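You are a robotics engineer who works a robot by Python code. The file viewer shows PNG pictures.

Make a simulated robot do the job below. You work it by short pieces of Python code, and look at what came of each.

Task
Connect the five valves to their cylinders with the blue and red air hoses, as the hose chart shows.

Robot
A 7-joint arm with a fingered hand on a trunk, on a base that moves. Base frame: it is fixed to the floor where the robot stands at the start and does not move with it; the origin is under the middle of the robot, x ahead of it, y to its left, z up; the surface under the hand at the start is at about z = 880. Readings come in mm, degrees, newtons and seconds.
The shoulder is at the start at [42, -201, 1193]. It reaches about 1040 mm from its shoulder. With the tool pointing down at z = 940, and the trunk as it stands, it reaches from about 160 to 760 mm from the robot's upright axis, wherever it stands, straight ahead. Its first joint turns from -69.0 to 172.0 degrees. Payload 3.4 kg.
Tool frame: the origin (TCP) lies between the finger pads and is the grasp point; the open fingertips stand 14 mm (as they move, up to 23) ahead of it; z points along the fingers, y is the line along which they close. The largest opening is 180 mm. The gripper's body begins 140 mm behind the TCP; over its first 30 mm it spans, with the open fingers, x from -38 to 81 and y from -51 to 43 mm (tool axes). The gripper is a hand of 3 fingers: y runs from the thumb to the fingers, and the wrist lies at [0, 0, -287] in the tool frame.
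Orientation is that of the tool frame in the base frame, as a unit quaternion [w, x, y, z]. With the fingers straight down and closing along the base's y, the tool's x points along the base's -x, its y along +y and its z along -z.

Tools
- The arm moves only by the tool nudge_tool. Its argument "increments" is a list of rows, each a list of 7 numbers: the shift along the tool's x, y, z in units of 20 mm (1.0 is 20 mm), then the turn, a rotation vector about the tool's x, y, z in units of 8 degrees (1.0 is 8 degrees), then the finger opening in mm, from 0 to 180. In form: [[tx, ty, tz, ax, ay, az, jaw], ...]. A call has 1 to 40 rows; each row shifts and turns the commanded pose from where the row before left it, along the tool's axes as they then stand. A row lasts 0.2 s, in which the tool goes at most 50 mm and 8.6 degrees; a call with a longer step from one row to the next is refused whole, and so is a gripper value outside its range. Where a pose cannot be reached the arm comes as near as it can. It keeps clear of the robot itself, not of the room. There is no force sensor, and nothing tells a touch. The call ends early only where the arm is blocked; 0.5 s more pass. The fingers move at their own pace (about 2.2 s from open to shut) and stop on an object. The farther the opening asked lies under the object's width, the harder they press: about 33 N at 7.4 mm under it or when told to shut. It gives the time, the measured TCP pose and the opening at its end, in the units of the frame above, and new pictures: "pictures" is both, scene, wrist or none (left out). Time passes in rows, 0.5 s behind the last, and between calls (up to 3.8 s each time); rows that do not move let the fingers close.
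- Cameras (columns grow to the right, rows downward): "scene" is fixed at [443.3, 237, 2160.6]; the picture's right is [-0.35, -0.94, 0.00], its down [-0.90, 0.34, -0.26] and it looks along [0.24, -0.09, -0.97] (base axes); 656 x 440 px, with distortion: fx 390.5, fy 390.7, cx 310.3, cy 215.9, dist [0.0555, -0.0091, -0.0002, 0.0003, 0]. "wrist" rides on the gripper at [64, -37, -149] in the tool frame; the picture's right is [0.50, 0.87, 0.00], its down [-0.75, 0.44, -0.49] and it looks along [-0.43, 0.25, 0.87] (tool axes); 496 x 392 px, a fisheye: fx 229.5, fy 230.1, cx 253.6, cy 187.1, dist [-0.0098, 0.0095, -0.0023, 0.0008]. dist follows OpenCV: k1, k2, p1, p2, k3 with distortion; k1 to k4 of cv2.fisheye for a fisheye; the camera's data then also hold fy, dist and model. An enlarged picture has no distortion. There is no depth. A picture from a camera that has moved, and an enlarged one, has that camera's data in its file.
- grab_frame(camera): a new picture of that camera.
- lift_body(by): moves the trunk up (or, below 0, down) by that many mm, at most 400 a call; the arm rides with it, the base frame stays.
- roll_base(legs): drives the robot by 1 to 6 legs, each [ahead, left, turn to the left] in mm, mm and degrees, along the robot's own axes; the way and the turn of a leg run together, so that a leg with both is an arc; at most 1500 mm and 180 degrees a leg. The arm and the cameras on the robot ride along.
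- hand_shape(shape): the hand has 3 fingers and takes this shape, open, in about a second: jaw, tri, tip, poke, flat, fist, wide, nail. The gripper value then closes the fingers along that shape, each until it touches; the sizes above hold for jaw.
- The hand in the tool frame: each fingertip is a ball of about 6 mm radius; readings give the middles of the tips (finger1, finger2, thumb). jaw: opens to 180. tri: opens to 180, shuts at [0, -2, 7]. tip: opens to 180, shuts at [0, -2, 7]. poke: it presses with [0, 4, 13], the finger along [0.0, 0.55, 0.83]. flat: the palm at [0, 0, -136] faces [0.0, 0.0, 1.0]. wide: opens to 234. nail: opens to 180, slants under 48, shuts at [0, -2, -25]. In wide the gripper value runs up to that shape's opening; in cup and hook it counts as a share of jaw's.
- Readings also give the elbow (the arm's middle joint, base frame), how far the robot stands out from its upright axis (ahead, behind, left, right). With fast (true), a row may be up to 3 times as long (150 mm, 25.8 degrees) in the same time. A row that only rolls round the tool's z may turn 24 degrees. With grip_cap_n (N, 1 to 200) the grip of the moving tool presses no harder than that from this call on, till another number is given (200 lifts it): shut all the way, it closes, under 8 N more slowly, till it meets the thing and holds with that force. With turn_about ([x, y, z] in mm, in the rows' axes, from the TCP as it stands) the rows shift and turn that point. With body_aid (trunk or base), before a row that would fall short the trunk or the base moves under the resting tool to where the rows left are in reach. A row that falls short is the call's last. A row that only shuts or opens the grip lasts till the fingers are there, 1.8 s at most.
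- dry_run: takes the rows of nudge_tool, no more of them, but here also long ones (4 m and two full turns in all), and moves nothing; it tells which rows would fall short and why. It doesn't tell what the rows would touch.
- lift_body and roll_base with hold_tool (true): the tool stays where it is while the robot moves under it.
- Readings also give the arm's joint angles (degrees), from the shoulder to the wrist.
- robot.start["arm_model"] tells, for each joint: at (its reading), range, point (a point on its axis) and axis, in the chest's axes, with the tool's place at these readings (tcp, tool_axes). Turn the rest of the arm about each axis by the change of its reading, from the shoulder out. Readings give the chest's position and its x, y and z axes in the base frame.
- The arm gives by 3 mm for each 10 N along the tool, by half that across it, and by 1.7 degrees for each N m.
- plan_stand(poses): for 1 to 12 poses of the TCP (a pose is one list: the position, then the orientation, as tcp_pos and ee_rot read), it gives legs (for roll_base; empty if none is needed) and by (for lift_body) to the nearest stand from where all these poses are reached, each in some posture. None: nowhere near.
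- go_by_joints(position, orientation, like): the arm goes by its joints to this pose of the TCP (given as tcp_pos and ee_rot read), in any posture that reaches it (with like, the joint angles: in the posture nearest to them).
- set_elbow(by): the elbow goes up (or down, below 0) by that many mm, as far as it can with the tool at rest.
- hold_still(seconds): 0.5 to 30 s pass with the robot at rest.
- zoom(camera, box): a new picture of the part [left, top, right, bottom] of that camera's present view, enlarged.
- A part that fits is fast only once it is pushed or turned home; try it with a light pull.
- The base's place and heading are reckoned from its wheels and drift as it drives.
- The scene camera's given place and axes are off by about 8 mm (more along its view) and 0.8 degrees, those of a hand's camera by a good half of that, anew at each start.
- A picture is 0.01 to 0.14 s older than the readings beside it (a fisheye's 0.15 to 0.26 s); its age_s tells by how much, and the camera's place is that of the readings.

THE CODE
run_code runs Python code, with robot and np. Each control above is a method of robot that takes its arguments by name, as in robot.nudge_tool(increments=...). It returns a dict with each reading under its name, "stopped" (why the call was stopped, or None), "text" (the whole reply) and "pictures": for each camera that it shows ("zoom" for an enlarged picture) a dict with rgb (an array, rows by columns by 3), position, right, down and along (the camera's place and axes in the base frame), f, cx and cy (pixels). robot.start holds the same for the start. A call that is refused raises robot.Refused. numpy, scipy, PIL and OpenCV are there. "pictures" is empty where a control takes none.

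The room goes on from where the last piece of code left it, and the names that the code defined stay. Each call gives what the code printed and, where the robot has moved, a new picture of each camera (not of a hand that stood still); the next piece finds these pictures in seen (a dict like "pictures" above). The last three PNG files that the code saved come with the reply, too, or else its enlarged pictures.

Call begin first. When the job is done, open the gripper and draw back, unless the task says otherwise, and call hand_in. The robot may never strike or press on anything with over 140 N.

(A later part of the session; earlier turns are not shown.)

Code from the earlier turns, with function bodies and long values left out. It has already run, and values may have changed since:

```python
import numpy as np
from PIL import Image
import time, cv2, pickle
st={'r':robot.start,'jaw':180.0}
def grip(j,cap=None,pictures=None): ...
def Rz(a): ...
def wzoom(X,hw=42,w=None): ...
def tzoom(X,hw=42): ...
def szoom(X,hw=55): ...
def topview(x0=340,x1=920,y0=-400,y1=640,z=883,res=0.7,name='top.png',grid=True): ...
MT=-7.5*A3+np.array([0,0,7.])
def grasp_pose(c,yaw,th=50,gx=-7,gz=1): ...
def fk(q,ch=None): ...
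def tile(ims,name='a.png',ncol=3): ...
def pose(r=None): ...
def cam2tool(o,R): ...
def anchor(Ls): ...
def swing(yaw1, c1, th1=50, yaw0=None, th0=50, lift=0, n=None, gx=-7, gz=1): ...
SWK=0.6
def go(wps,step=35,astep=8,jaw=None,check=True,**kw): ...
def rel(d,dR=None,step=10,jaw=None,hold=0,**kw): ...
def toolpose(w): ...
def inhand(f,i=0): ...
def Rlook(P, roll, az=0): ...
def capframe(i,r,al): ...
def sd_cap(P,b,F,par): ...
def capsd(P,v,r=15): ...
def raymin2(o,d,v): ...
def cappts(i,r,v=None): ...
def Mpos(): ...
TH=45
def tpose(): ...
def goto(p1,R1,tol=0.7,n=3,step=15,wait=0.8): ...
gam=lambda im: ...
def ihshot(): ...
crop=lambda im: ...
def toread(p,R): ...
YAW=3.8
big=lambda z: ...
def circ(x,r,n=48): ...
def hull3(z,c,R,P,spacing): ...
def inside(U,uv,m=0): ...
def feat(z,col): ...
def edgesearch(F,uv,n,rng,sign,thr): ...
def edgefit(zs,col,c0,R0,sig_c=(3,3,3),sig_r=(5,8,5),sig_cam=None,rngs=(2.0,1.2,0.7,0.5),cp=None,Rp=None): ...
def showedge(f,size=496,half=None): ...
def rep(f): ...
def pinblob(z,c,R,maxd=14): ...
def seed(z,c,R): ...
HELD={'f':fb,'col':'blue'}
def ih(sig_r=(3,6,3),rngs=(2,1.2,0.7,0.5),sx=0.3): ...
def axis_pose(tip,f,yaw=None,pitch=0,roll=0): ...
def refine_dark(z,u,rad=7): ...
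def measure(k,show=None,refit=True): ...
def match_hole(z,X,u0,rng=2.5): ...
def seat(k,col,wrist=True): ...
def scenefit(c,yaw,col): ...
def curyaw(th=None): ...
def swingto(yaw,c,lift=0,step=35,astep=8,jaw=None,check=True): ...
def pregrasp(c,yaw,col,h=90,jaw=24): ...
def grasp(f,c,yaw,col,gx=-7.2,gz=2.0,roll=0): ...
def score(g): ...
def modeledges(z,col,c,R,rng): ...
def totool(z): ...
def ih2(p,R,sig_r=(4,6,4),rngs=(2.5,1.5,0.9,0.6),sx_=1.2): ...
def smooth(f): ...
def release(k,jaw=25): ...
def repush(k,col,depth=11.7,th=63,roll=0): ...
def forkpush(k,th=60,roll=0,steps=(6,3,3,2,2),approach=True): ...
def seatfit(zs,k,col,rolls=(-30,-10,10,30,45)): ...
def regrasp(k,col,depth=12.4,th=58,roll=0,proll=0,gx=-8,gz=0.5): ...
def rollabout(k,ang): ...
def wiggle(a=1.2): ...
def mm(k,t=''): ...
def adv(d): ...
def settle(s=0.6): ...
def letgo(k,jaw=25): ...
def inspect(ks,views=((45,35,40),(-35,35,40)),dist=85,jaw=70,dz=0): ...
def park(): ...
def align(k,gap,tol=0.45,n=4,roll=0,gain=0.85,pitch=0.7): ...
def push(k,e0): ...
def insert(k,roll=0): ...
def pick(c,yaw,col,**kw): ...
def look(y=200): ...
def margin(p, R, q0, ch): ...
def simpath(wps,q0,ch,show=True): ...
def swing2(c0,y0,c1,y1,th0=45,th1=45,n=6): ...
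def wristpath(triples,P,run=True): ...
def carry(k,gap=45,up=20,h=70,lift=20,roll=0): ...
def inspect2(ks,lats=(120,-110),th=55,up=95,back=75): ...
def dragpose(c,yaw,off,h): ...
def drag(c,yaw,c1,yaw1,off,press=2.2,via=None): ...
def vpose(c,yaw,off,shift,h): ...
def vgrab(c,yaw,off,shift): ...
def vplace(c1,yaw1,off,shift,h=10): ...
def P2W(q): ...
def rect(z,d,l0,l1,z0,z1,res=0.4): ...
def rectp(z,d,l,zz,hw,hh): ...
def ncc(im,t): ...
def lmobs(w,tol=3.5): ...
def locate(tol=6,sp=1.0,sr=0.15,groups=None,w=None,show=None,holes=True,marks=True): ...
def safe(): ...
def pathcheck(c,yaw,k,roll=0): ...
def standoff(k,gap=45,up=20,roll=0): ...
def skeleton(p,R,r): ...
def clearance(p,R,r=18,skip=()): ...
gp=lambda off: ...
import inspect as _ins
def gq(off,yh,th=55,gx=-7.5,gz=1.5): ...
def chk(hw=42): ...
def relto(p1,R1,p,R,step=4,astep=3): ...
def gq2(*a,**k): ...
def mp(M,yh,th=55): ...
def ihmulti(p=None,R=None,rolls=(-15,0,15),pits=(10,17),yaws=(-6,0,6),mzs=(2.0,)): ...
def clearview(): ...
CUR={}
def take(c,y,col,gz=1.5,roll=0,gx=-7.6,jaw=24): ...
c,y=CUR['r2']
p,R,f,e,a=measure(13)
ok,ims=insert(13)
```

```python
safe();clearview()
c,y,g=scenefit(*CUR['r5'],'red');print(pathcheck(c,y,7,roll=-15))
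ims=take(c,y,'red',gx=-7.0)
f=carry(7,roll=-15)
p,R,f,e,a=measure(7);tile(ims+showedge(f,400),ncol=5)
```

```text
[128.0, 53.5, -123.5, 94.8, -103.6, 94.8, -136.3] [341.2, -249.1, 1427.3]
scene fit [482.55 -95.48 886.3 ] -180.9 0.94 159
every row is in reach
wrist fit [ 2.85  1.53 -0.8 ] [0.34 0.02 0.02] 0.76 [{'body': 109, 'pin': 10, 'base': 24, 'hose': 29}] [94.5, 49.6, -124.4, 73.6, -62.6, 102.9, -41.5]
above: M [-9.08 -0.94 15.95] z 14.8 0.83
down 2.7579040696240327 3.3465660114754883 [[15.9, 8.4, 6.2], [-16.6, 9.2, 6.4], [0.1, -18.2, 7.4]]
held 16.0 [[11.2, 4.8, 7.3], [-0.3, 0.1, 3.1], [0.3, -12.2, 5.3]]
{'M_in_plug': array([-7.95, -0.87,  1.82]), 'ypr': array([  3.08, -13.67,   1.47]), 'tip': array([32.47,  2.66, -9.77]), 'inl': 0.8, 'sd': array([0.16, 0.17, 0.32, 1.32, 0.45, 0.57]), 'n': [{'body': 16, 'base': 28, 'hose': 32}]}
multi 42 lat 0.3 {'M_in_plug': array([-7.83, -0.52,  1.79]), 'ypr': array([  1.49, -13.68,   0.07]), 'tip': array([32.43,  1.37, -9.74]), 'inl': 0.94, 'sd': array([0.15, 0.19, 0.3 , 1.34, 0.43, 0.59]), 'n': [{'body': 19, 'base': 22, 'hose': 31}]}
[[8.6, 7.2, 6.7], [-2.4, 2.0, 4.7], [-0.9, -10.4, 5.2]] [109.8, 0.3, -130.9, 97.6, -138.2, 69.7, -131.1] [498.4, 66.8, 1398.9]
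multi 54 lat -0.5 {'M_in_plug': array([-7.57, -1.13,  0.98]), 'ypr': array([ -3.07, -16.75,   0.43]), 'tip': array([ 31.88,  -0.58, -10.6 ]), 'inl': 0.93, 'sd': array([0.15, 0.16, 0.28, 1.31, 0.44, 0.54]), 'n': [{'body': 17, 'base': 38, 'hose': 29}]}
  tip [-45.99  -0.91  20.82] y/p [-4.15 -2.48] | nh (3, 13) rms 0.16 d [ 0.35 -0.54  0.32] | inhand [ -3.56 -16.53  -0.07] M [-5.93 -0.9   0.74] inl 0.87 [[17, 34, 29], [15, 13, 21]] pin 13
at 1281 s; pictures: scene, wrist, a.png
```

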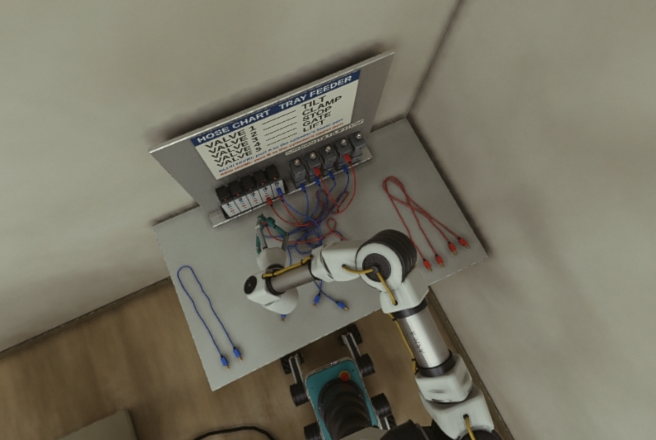

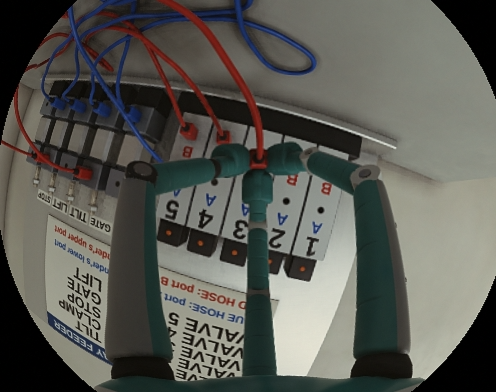

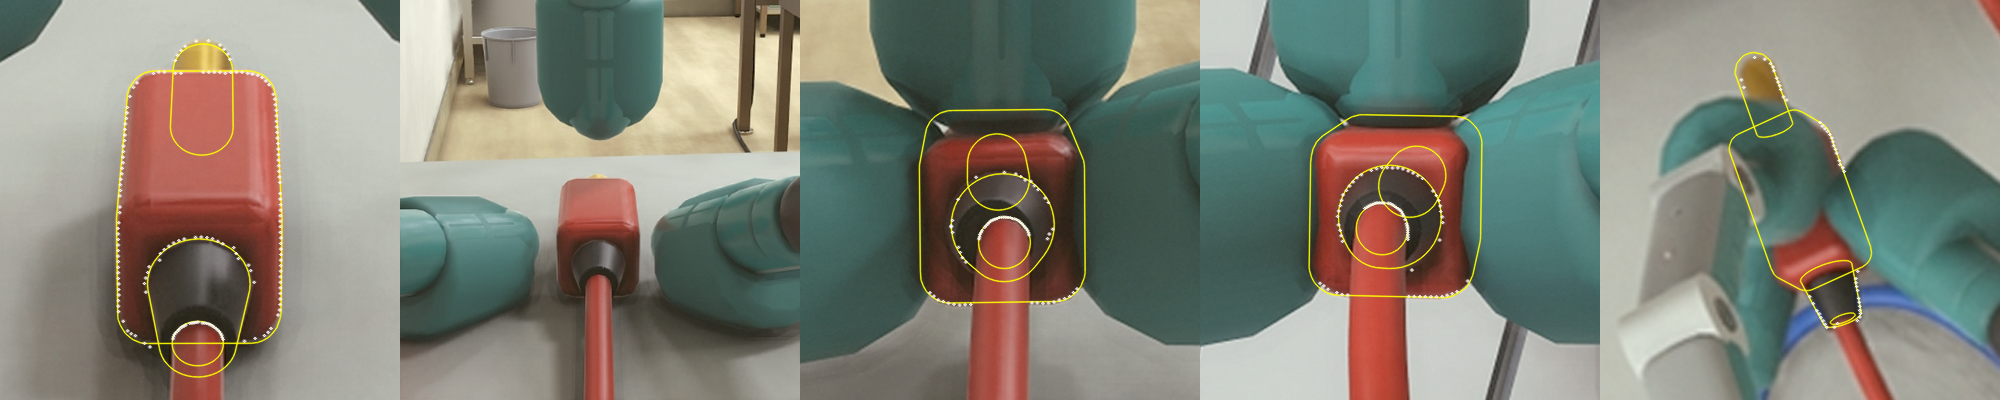

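```python
ok,ims=insert(7,roll=-15);print(ok);tile(ims,ncol=4)
if ok:
    safe();clearview();topview(420,900,-400,420,res=0.7);
```

```text
tip [-46.1   -0.91  20.61] y/p [-4.15 -2.73] | nh (3, 13) rms 0.16 d [ 0.35 -0.55  0.31] | inhand [ -3.5  -16.78  -1.17] M [-5.83 -0.93  0.79] inl 0.89 [[17, 36, 28], [18, 12, 23]] pin 12
  tip [-12.42  -0.32  -0.91] y/p [-0.55  0.77] | nh (5, 11) rms 0.21 d [ 0.12 -0.04 -0.45] | inhand [ -4.43 -16.77   0.11] M [-6.04 -0.81  0.7 ] inl 0.89 [[15, 33, 31], [17, 12, 24]] pin 12
aligned [-12.42  -0.42  -0.61] [-0.55  0.07]
  tip [-12.42  -0.36  -0.89] y/p [-0.57  0.8 ] | nh (5, 11) rms 0.21 d [ 0.12 -0.05 -0.45] | inhand [ -4.47 -16.76   0.16] M [-6.04 -0.79  0.69] inl 0.87 [[14, 32, 28], [17, 12, 23]] pin 12
  tip [-3.19 -0.78  0.46] y/p [-0.55  0.53] | nh (5, 12) rms 0.22 d [0.46 0.15 2.04] | inhand [ -4.86 -17.11   1.29] M [-5.78 -0.52  0.82] inl 0.89 [[13, 35, 30], [21, 7, 26]] pin 7
  tip [-2.16  0.67 -1.89] y/p [-0.13 -0.79] | nh (5, 11) rms 0.21 d [ 1.37 -0.04 -0.19] | inhand [ -4.12 -18.29   3.68] M [-5.94 -0.59  1.08] inl 0.89 [[11, 40, 28], [22, 14, 20]] pin 14
  tip [-3.41 -0.25 -0.13] y/p [-0.6   0.74] | nh (5, 12) rms 0.23 d [ 0.23 -0.06 -0.82] | inhand [ -5.   -16.9    1.21] M [-5.48 -0.65  0.57] inl 0.85 [[16, 34, 29], [19, 13, 23]] pin 13
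aligned [-3.4  -0.45 -0.2 ] [-0.74 -0.47]
  tip [ 5.46 -0.48  0.29] y/p [0.04 0.93] | nh (5, 12) rms 0.24 d [0.19 0.26 0.74] | inhand [ -4.44 -16.59  -1.24] M [-5.12 -0.89  0.97] inl 0.81 [[16, 31, 29], [15, 9, 25]] pin 9
    entered cmd 6.5 M [-25.67  -1.12   0.94]
   rear offset [-0.61 -0.05]
  tip [14.4  -0.35  0.41] y/p [-1.25  0.3 ] | nh (5, 11) rms 0.23 d [ 1.28 -0.63 -0.07] | inhand [ -5.5  -17.34  -2.58] M [-4.56 -0.58  1.08] inl 0.84 [[15, 29, 29], [10, 27]] pin 0
    pushed cmd 19.0 M [-16.17   0.05   1.44]
  tip [14.13 -1.41 -0.15] y/p [-2.28 -0.5 ] | nh (5, 11) rms 0.22 d [ 1.41 -0.58 -0.11] | inhand [ -6.41 -18.39  -5.65] M [-4.23 -0.4   1.3 ] inl 0.83 [[14, 33, 28], [3, 1, 24]] pin 1
    wiggled cmd 19.0 M [-16.06  -0.17   1.48]
  tip [14.15 -0.62 -0.14] y/p [-1.2 -0.4] | nh (5, 10) rms 0.25 d [-1.21 -0.25 -0.15] | inhand [ -5.35 -17.9   -5.48] M [-3.77 -0.34  1.62] inl 0.85 [[12, 27, 29], [6, 3, 25]] pin 3
    wiggled cmd 20.8 M [-15.6    0.21   1.71]
  tip [14.17 -0.51  0.09] y/p [-1.04 -0.11] | nh (5, 10) rms 0.25 d [-1.08 -0.17 -0.15] | inhand [ -5.22 -17.68  -5.75] M [-3.5  -0.23  1.57] inl 0.86 [[14, 30, 30], [8, 20]] pin 0
    wiggled cmd 22.6 M [-15.32   0.32   1.71]
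  tip [14.02 -0.85  0.35] y/p [-1.15  0.42] | nh (5, 11) rms 0.26 d [ 0.12 -0.43 -0.77] | inhand [ -5.43 -17.41  -2.95] M [-5.03 -0.15  1.09] inl 0.84 [[13, 27, 27], [6, 2, 21]] pin 2
    pulled cmd 13.7 M [-17.    -0.07   1.21]
True
[127.9, 53.0, -124.0, 94.4, -103.3, 94.6, -135.6] [342.4, -249.9, 1431.6]
at 1323 s; pictures: scene, wrist, a.png, top.png
```

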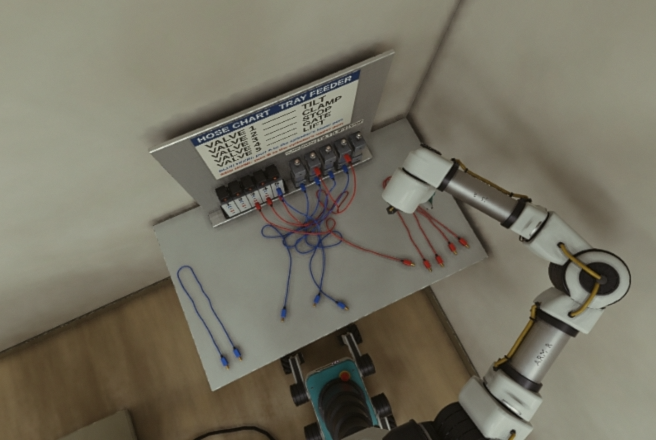

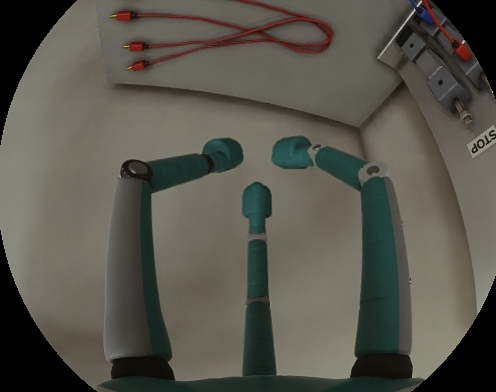

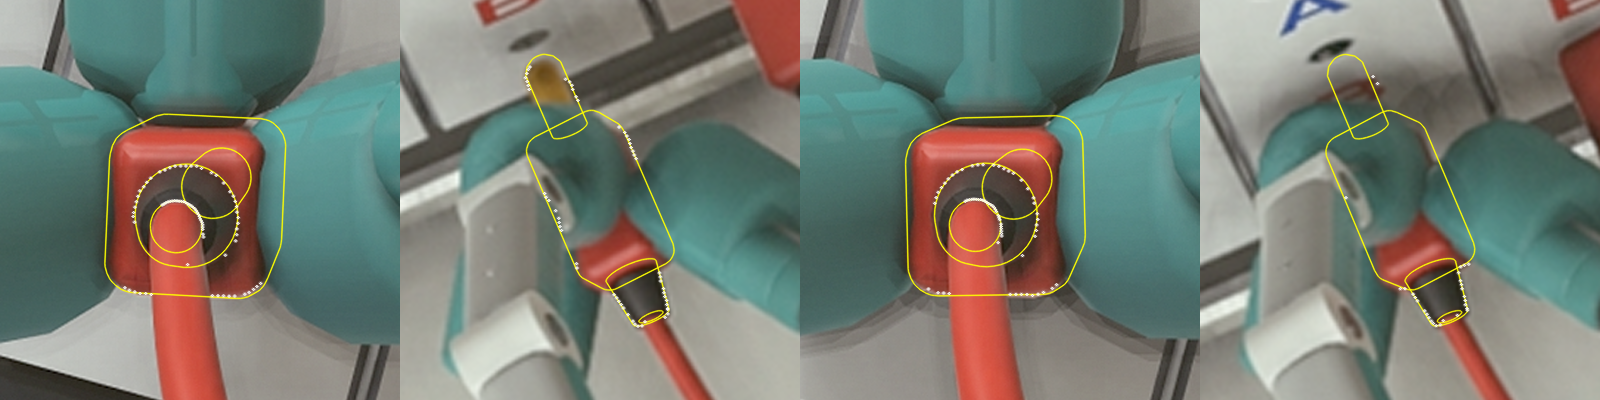

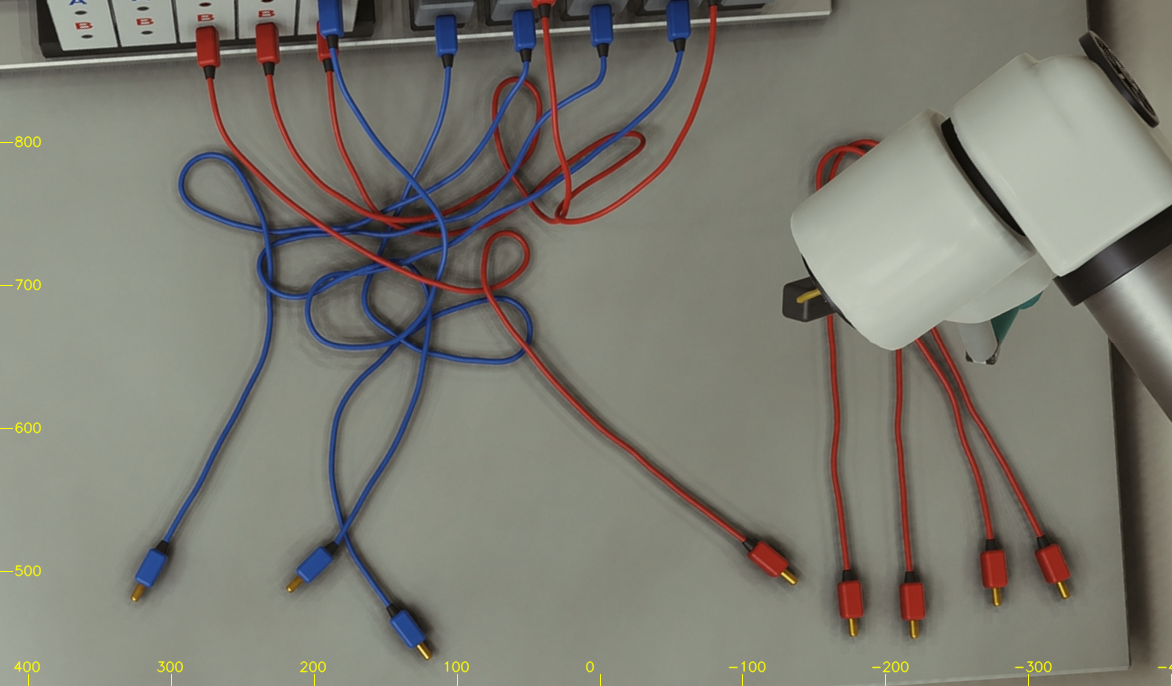

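```python
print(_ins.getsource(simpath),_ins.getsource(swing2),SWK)
for n_,c_,y_ in (('r6',(507,-120),-130),('r7',(482,-175),-176),('r8',(480,-218),-179),('r9',(503,-276),-176),('r10',(507,-317),-160)):
    c,y,g=scenefit(c_,y_,'red');CUR[n_]=(c,y)
z=wzoom(np.array([740,-200,883.]),55);Image.fromarray(cv2.resize(gam(z['rgb'][::-1,::-1]),None,fx=2,fy=2,interpolation=cv2.INTER_CUBIC)).save('a.png')
```

```text
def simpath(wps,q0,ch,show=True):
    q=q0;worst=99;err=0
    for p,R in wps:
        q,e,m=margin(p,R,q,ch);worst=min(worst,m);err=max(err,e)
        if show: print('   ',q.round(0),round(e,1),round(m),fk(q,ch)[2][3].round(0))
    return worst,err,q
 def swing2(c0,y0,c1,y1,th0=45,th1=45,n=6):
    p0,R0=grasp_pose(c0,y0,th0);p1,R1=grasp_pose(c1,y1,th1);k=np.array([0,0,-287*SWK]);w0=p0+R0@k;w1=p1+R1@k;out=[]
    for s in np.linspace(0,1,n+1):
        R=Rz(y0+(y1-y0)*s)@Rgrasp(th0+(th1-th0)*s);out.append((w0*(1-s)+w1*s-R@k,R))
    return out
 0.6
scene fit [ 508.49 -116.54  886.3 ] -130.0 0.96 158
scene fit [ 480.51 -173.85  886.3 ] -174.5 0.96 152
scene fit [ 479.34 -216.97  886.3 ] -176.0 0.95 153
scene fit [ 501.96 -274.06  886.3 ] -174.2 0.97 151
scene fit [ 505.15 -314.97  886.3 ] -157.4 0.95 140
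at 1323 s; pictures: a.png
```

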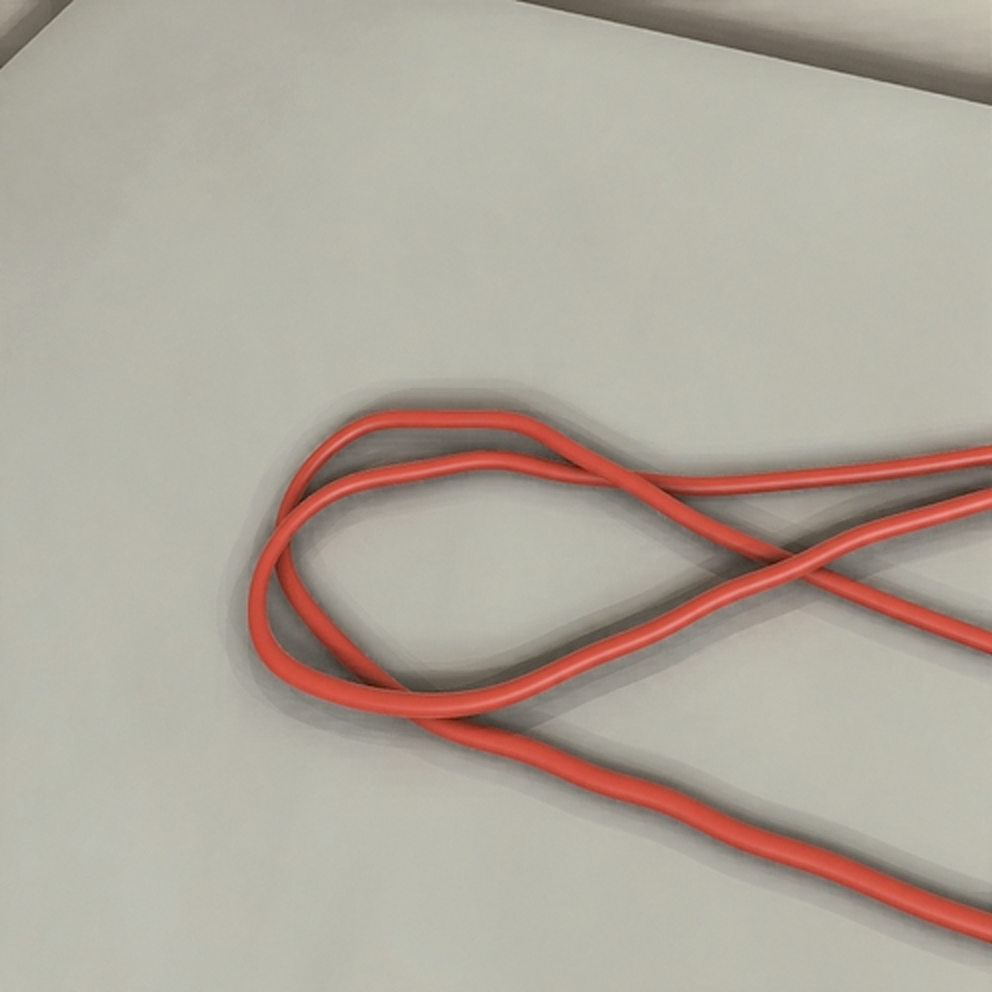

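```python
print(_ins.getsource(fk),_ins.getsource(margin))
q0=np.array(st['r']['joint angles'])
import types
try:
    for n_ in ('r9','r10'):
        c,y=CUR[n_];print(n_)
        wps=swing(y,c+[0,0,90],th1=TH,th0=35,yaw0=st['yaw'])+[grasp_pose(c,y,TH)]
        print([ (w_[0]).round(0).tolist() for w_ in wps])
        simpath(wps,q0,None)
except Exception as ex: print(repr(ex))
```

```text
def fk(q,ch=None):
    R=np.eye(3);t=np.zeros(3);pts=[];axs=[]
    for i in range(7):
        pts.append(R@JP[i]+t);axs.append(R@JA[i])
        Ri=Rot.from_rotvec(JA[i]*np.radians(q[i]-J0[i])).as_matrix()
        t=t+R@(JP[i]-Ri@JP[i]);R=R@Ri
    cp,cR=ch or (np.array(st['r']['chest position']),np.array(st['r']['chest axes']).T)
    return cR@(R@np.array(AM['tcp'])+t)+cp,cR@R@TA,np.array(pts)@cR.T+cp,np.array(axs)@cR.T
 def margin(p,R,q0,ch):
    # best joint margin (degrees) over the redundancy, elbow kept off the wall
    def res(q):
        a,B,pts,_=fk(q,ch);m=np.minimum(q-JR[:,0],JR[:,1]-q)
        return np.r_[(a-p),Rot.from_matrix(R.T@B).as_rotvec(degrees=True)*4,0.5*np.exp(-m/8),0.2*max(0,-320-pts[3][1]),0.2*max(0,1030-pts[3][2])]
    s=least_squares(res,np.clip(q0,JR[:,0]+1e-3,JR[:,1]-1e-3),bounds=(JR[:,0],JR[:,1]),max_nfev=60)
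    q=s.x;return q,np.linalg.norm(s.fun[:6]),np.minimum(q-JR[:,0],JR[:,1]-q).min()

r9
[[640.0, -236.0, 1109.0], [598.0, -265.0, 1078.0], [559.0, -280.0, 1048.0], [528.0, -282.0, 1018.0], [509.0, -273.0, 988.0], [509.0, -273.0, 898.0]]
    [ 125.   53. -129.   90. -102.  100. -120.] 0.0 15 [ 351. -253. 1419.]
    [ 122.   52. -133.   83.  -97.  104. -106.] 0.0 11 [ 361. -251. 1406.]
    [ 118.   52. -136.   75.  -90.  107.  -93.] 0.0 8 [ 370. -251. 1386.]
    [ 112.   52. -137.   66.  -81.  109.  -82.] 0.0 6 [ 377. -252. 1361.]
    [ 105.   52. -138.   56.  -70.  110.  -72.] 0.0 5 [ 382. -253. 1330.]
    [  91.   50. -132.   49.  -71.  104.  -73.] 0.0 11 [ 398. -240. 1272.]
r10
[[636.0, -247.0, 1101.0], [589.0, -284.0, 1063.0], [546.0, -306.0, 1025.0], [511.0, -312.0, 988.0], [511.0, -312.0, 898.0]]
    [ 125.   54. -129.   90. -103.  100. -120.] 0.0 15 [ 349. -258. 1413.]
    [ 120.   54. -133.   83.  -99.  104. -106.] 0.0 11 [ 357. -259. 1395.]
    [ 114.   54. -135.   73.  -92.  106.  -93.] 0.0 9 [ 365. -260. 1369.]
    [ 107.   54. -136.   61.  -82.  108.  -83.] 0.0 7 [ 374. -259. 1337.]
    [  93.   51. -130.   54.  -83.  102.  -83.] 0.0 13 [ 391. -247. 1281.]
at 1323 s; pictures: none, as the robot has not moved
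```

```python
c,y=CUR['r9'];print(pathcheck(c,y,12))
go(swing(y,c+[0,0,110],th1=TH,th0=35,yaw0=st['yaw']),step=25,astep=6);st['yaw']=y;r=settle(0.5);print(r['elbow'],r['joint angles'])
ims=take(c,y,'red',gx=-7.0,roll=5);tile(ims+[szoom(c)['rgb']],ncol=4);print(st['r']['elbow'])
```

```text
every row is in reach
[367.0, -258.2, 1329.7] [104.2, 55.2, -129.0, 57.8, -75.4, 115.5, -70.0]
wrist fit [ 2.8   0.01 -0.53] [0.19 0.2  0.01] 0.84 [{'body': 112, 'pin': 13, 'base': 24, 'hose': 29}] [94.8, 52.6, -127.9, 52.7, -74.2, 108.7, -71.0]
above: M [-7.57 -0.36 14.69] z 14.1 0.81
down 2.272963900522768 3.579059631143764 [[15.6, 9.9, 7.5], [-16.0, 9.3, 7.5], [-0.3, -17.3, 7.7]]
held 14.5 [[11.4, 6.6, 7.4], [-3.2, 0.9, 4.6], [0.5, -10.2, 6.5]]
{'M_in_plug': array([-8.26, -0.5 ,  3.71]), 'ypr': array([ -8.1 , -13.81,  -5.19]), 'tip': array([ 32.08,  -4.4 , -11.81]), 'inl': 0.66, 'sd': array([0.2 , 0.2 , 0.33, 1.95, 0.7 , 0.69]), 'n': [{'body': 19, 'base': 22, 'hose': 23}]}
multi 35 lat -1.4 {'M_in_plug': array([-7.99, -0.74,  3.79]), 'ypr': array([ -8.1 , -14.13, -10.42]), 'tip': array([ 31.71,  -4.46, -12.05]), 'inl': 0.82, 'sd': array([0.17, 0.17, 0.31, 1.73, 0.66, 0.57]), 'n': [{'body': 22, 'base': 19, 'hose': 21}]}
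[388.4, -240.2, 1290.2]
at 1339 s; pictures: scene, wrist, a.png
```

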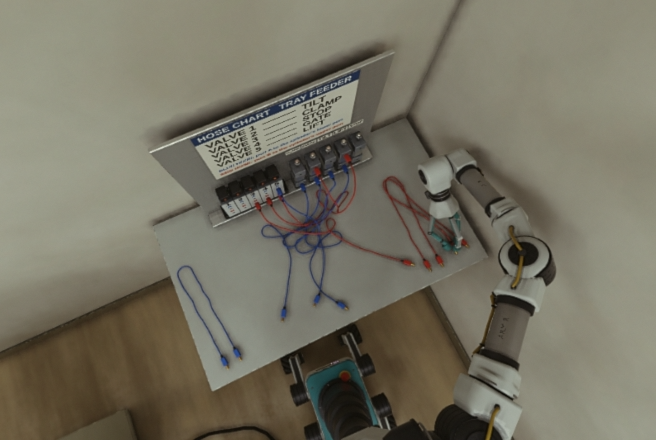

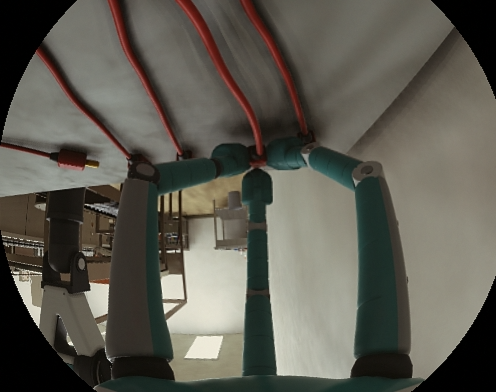

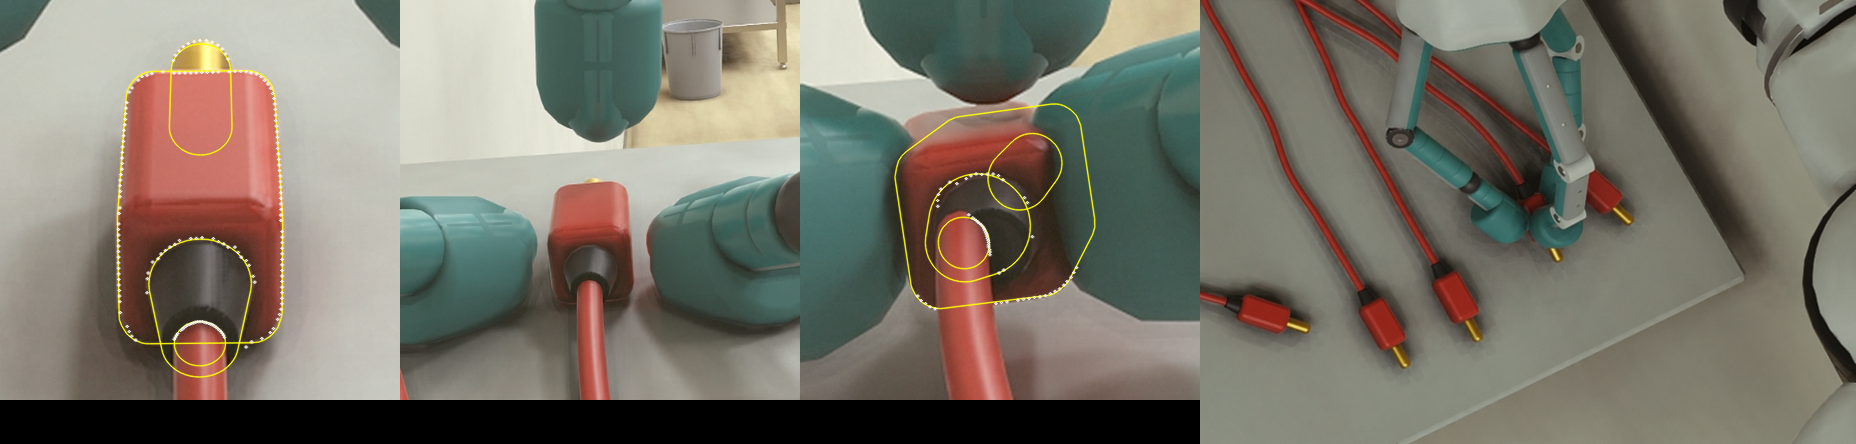

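```python
r=settle(0.5);print(r['grip_width'],r['fingertips'],Mpos())
g=ihmulti(rolls=(-8,0),pits=(5,12,19),yaws=(-6,0));tile(showedge(g)+[gam(tzoom([0,0,7],42)['rgb'][::-1,::-1])])
```

```text
13.5 [[10.9, 7.0, 6.2], [-2.4, 1.0, 3.0], [0.5, -10.2, 6.5]] (array([ 505.18, -273.08,  898.01]), array([ 505.6 , -274.55,  899.48]))
multi 43 lat -1.5 {'M_in_plug': array([-7.88, -1.61,  2.65]), 'ypr': array([ -0.33, -10.81,   2.62]), 'tip': array([32.81,  1.54, -8.88]), 'inl': 0.82, 'sd': array([0.16, 0.16, 0.31, 1.59, 0.44, 0.55]), 'n': [{'body': 17, 'base': 29, 'hose': 32}]}
at 1339 s; pictures: scene, wrist, a.png
```

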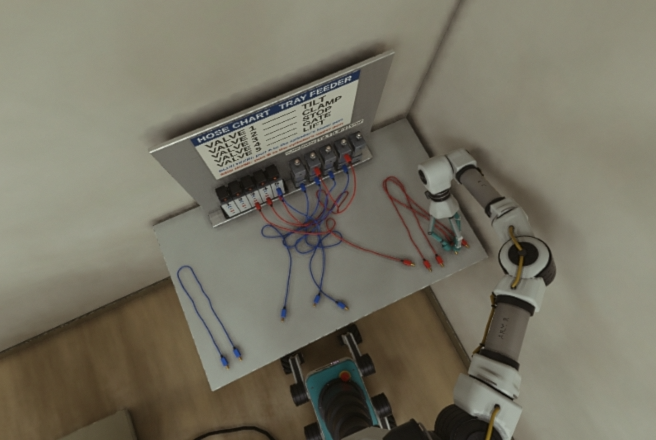

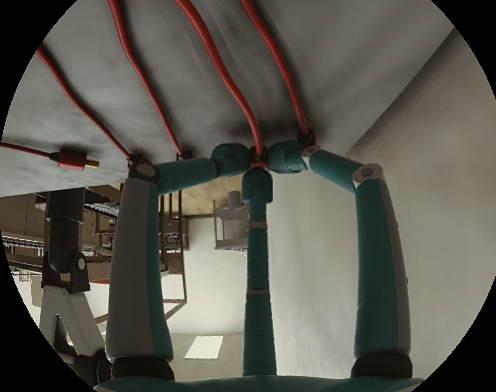

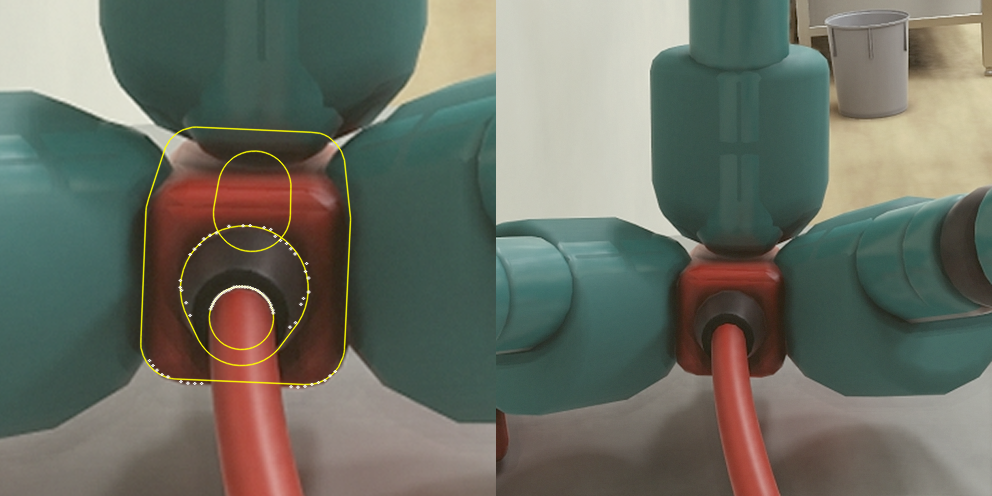

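```python
rel([0,0,-12],step=4);settle(0.5);grip(21,cap=40);settle(0.5)
rel(Rz(y)@[1.0,0.5,-1.3],step=2);r=settle(0.6);print(r['fingertips'],Mpos());z0=tzoom([0,0,7],45)
grip(11,cap=40);settle(0.5);rel([0,0,12],step=4);r=settle(0.8);print(r['grip_width'],r['fingertips'])
HELD['hist']=[];g=ihmulti(rolls=(-6,0),pits=(5,12,19),yaws=(-4,3));tile([gam(z0['rgb'][::-1,::-1])]+showedge(g))
```

```text
[[14.5, 7.8, 6.0], [-5.0, 3.7, 3.1], [0.1, -13.2, 6.1]] (array([ 505.25, -273.36,  886.82]), array([ 505.5 , -274.33,  886.98]))
13.7 [[14.0, 4.6, 7.4], [-0.9, 0.8, 4.1], [0.0, -10.4, 6.5]]
multi 39 lat -1.0 {'M_in_plug': array([-7.93, -1.36,  2.38]), 'ypr': array([  4.23, -13.86,  -3.77]), 'tip': array([ 32.17,   3.59, -10.51]), 'inl': 0.9, 'sd': array([0.15, 0.19, 0.3 , 1.36, 0.43, 0.6 ]), 'n': [{'body': 21, 'base': 16, 'hose': 31}]}
at 1348 s; pictures: scene, wrist, a.png
```

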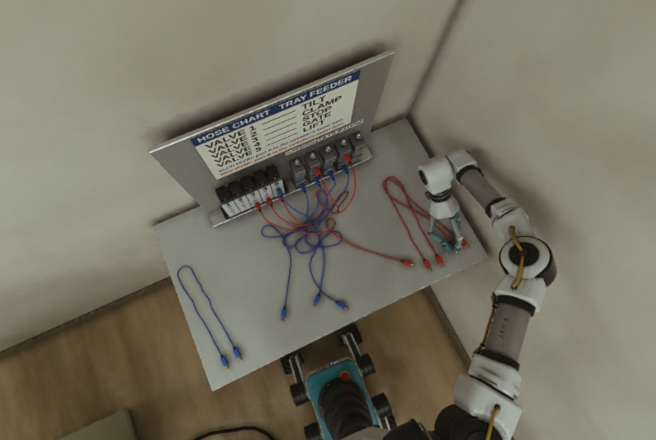

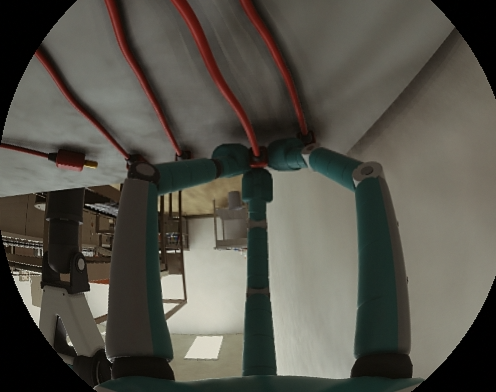

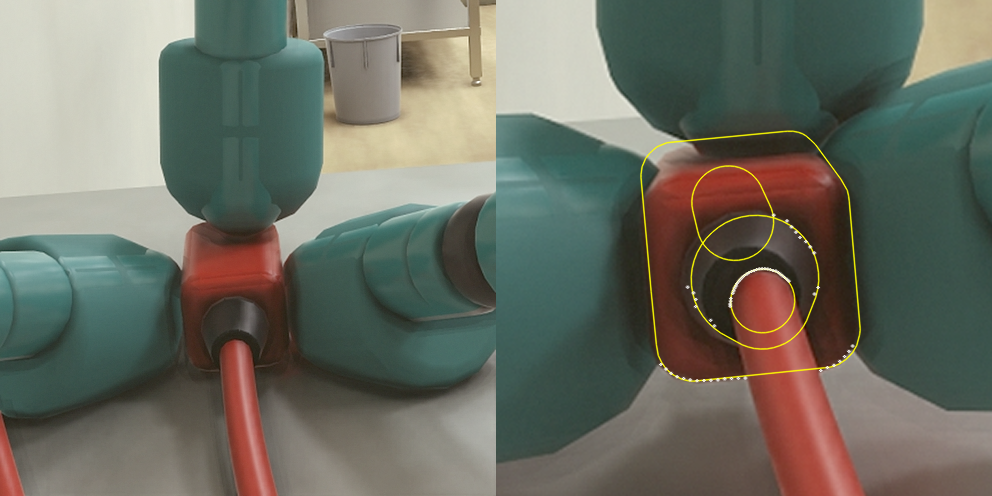

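```python
rel([15,10,60],step=14);st['yaw']=y
p0,R0=pose();M0=p0+R0@MT
go([grasp_pose([570,-215,975],-165,45)],step=18);st['yaw']=-165
f=carry(12,h=5,lift=10)
p,R,f,e,a=measure(12);tile(showedge(f,400));print(st['r']['fingertips'])
```

```text
[[11.9, 6.7, 6.4], [-3.2, 0.5, 3.6], [0.3, -11.2, 4.8]] [116.2, 54.5, -126.1, 112.9, -145.6, 45.4, -154.0] [359.5, -255.9, 1379.9]
multi 54 lat -1.1 {'M_in_plug': array([-7.5 , -1.81,  2.22]), 'ypr': array([  2.14, -16.81,  -4.29]), 'tip': array([ 31.31,   2.8 , -11.93]), 'inl': 0.93, 'sd': array([0.16, 0.15, 0.29, 1.28, 0.41, 0.54]), 'n': [{'body': 15, 'base': 35, 'hose': 32}]}
  tip [-46.63   1.49  17.27] y/p [ 1.22 -3.44] | nh (4, 17) rms 0.27 d [ 0.23  0.19 -0.02] | inhand [  1.25 -16.23  -5.52] M [-4.55 -1.61  1.72] inl 0.89 [[20, 38, 31], [13, 4, 21]] pin 4
[[11.9, 6.7, 6.4], [-3.2, 0.5, 3.6], [0.3, -11.2, 4.8]]
at 1362 s; pictures: scene, wrist, a.png
```

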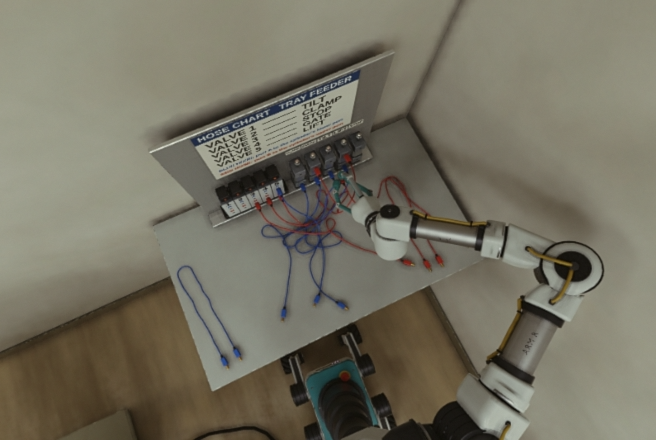

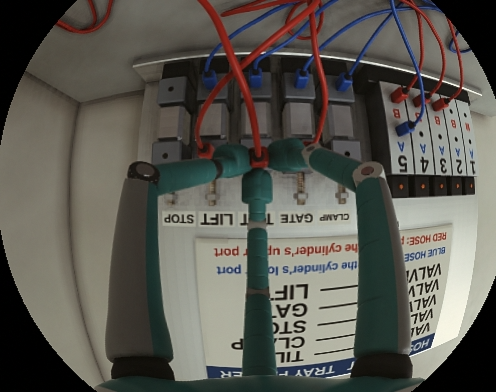

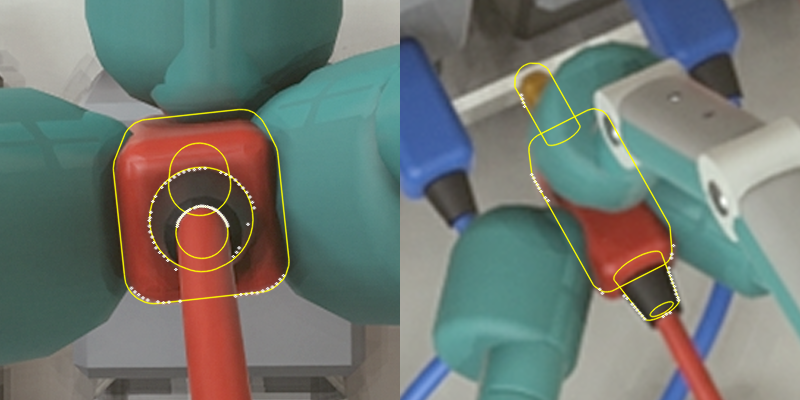

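```python
ok,ims=insert(12);print(ok);tile(ims,ncol=4)
if ok:
    safe();go([grasp_pose([760,140,1130],YAW,58)]);settle(0.8);topview(420,900,-400,100,res=0.6);
```

```text
tip [-47.13   1.46  17.34] y/p [ 1.19 -3.46] | nh (4, 17) rms 0.27 d [ 0.23  0.19 -0.02] | inhand [  1.21 -16.25  -5.44] M [-4.05 -1.6   1.68] inl 0.84 [[17, 40, 30], [14, 6, 26]] pin 6
  tip [-12.48  -1.08   0.52] y/p [-0.27  1.38] | nh (2, 16) rms 0.28 d [-0.86 -0.16  0.66] | inhand [  1.28 -15.7   -5.69] M [-3.6  -1.59  1.44] inl 0.87 [[18, 39, 30], [12, 10, 25]] pin 10
  tip [-12.5    0.33  -0.59] y/p [-0.33  0.51] | nh (2, 16) rms 0.29 d [ 0.46 -0.59 -0.32] | inhand [  1.27 -16.56  -4.65] M [-3.67 -1.55  1.6 ] inl 0.89 [[11, 36, 29], [9, 8, 28]] pin 8
aligned [-12.5    0.24  -0.01] [-0.33  0.2 ]
  tip [-12.55   0.21  -0.34] y/p [-0.47  0.79] | nh (2, 16) rms 0.28 d [ 0.46 -0.59 -0.31] | inhand [  1.13 -16.27  -4.88] M [-3.61 -1.5   1.51] inl 0.85 [[18, 39, 32], [13, 10, 25]] pin 10
  tip [-3.28 -0.11 -1.32] y/p [-0.8  -0.25] | nh (2, 16) rms 0.28 d [-0.07  0.32 -0.95] | inhand [  0.24 -16.97  -5.1 ] M [-3.69 -1.58  1.54] inl 0.82 [[17, 35, 30], [11, 8, 27]] pin 8
  tip [-2.93  0.32 -0.41] y/p [-0.29  0.09] | nh (2, 16) rms 0.29 d [-0.02  0.34 -1.  ] | inhand [  0.76 -16.64  -5.22] M [-3.5  -1.61  1.29] inl 0.87 [[15, 41, 32], [12, 7, 24]] pin 7
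aligned [-2.93  0.22 -0.1 ] [-0.29 -0.6 ]
  tip [5.02 0.11 0.05] y/p [-0.27  0.87] | nh (2, 15) rms 0.28 d [ 0.82  0.69 -0.69] | inhand [  0.79 -15.86  -4.62] M [-3.18 -1.75  1.74] inl 0.88 [[17, 34, 32], [15, 2, 28]] pin 2
    entered cmd 6.5 M [-24.19  -1.36   1.48]
   rear offset [ 0.19 -0.24]
  tip [13.75 -0.26 -0.5 ] y/p [-0.5  -1.76] | nh (1, 13) rms 0.25 d [-0.02  0.07  0.07] | inhand [  0.52 -18.45  -3.27] M [-2.32 -1.2   1.98] inl 0.92 [[15, 37, 31], [12, 25]] pin 0
    pushed cmd 19.0 M [-14.5   -1.11   2.41]
  tip [13.94 -0.14 -0.38] y/p [-0.23 -1.44] | nh (1, 13) rms 0.29 d [-0.05  0.1  -0.31] | inhand [  0.79 -18.13  -2.36] M [-2.02 -1.03  2.16] inl 0.87 [[12, 37, 32], [9, 25]] pin 0
    wiggled cmd 19.0 M [-14.02  -0.97   2.52]
  tip [14.95  0.14 -0.27] y/p [-0.03 -0.43] | nh (1, 13) rms 0.26 d [-0.06  0.05 -0.26] | inhand [  1.06 -17.12  -1.72] M [-2.17 -1.06  2.43] inl 0.94 [[13, 34, 32], [11, 22]] pin 0
    wiggled cmd 20.8 M [-13.21  -0.84   2.41]
  tip [14.57 -0.09 -0.57] y/p [-0.3  -0.89] | nh (1, 14) rms 0.25 d [ 0.1  -0.18 -1.28] | inhand [  0.79 -17.79  -1.51] M [-2.8  -1.08  2.09] inl 0.88 [[15, 40, 31], [11, 26]] pin 0
    pulled cmd 13.0 M [-14.2   -0.97   1.99]
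True
at 1393 s; pictures: scene, wrist, a.png, top.png
```

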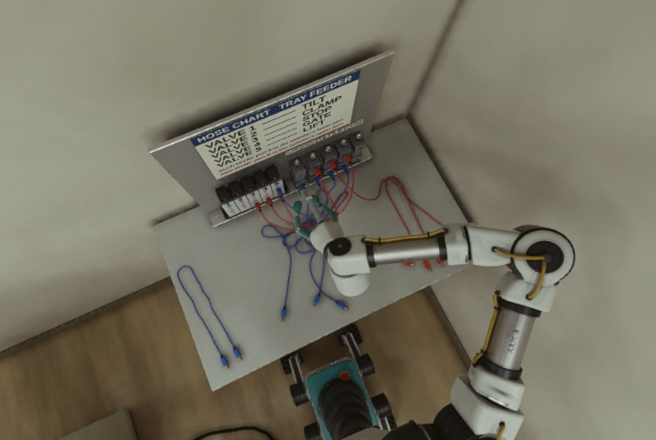

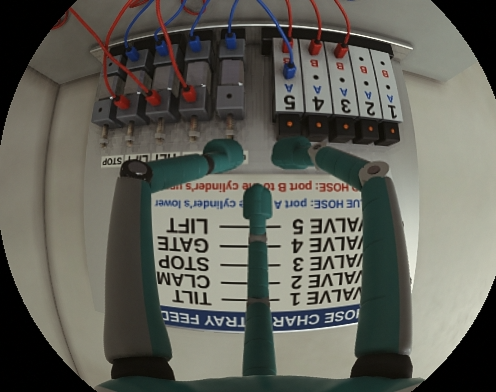

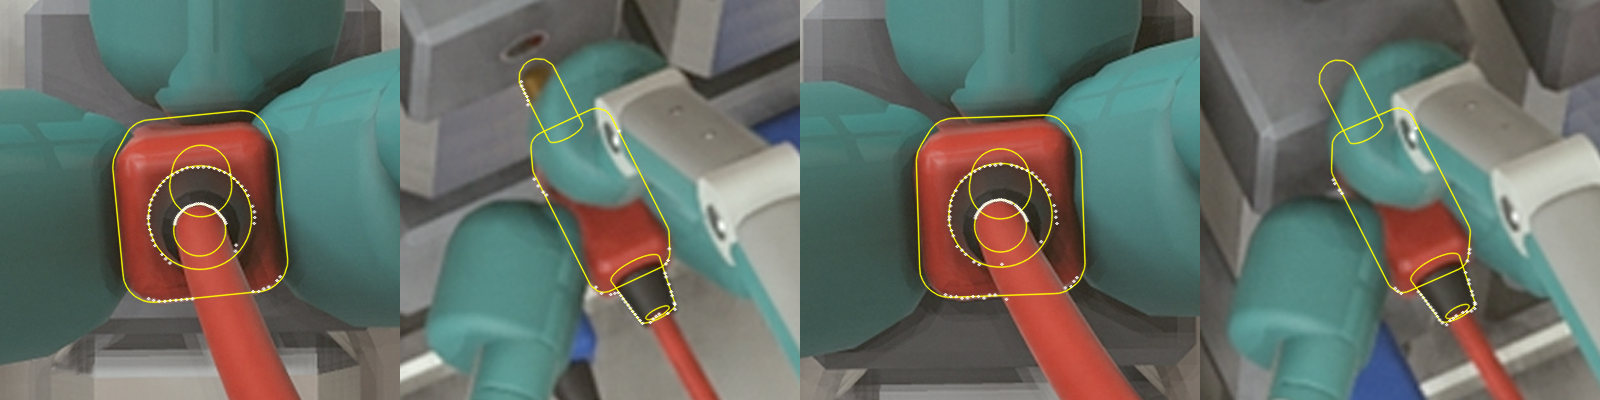

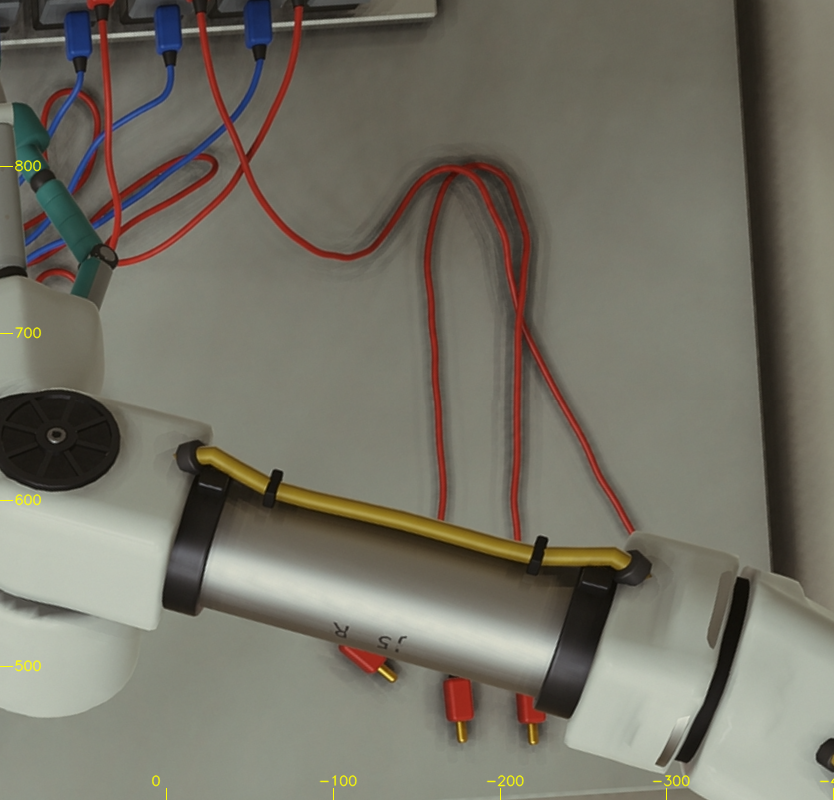

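```python
clearview();topview(420,900,-400,100,res=0.7);
for n_ in ('r7','r8'):
    c,y,g=scenefit(*CUR[n_],'red');CUR[n_]=(c,y)
c,y=CUR['r8'];print(pathcheck(c,y,10))
go(swing(y,c+[0,0,110],th1=TH,th0=35,yaw0=st['yaw']),step=25,astep=6);st['yaw']=y
ims=take(c,y,'red',gx=-7.4,gz=1.2);tile(ims+[szoom(c)['rgb']],ncol=4)
```

```text
[126.6, 53.7, -122.6, 95.0, -104.2, 95.2, -135.6] [344.9, -249.9, 1428.9]
scene fit [ 480.69 -173.91  886.3 ] -174.6 0.98 154
scene fit [ 479.45 -216.97  886.3 ] -176.0 0.95 152
every row is in reach
wrist fit [ 3.35 -0.52 -0.78] [0.13 0.13 0.07] 0.82 [{'body': 113, 'pin': 12, 'base': 26, 'hose': 31}] [96.7, 55.0, -127.3, 65.6, -71.6, 106.9, -58.8]
above: M [-9.46  0.44 14.52] z 13.5 0.79
down 2.369829386381184 2.545210763232717 [[16.6, 10.0, 7.3], [-16.3, 9.6, 6.9], [0.1, -17.3, 6.8]]
held 10.0 [[8.7, 5.7, 7.1], [-9.9, 5.9, 6.8], [0.3, -12.1, 8.9]]
{'M_in_plug': array([-7.43, -0.27,  1.9 ]), 'ypr': array([-2.28,  2.78,  0.45]), 'tip': array([33.47, -1.05, -0.27]), 'inl': 0.82, 'sd': array([0.29, 0.98, 0.5 , 2.95, 1.79, 2.39]), 'n': [{'body': 3, 'base': 1, 'hose': 7}]}
multi 14 lat 0.5 {'M_in_plug': array([-7.95, -0.44,  1.94]), 'ypr': array([ -3.68, -25.07, -11.24]), 'tip': array([ 29.85,  -1.86, -16.19]), 'inl': 0.68, 'sd': array([0.26, 0.42, 0.33, 3.87, 1.24, 1.04]), 'n': [{'body': 7, 'base': 12, 'hose': 15}]}
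at 1413 s; pictures: scene, wrist, top.png, a.png
```

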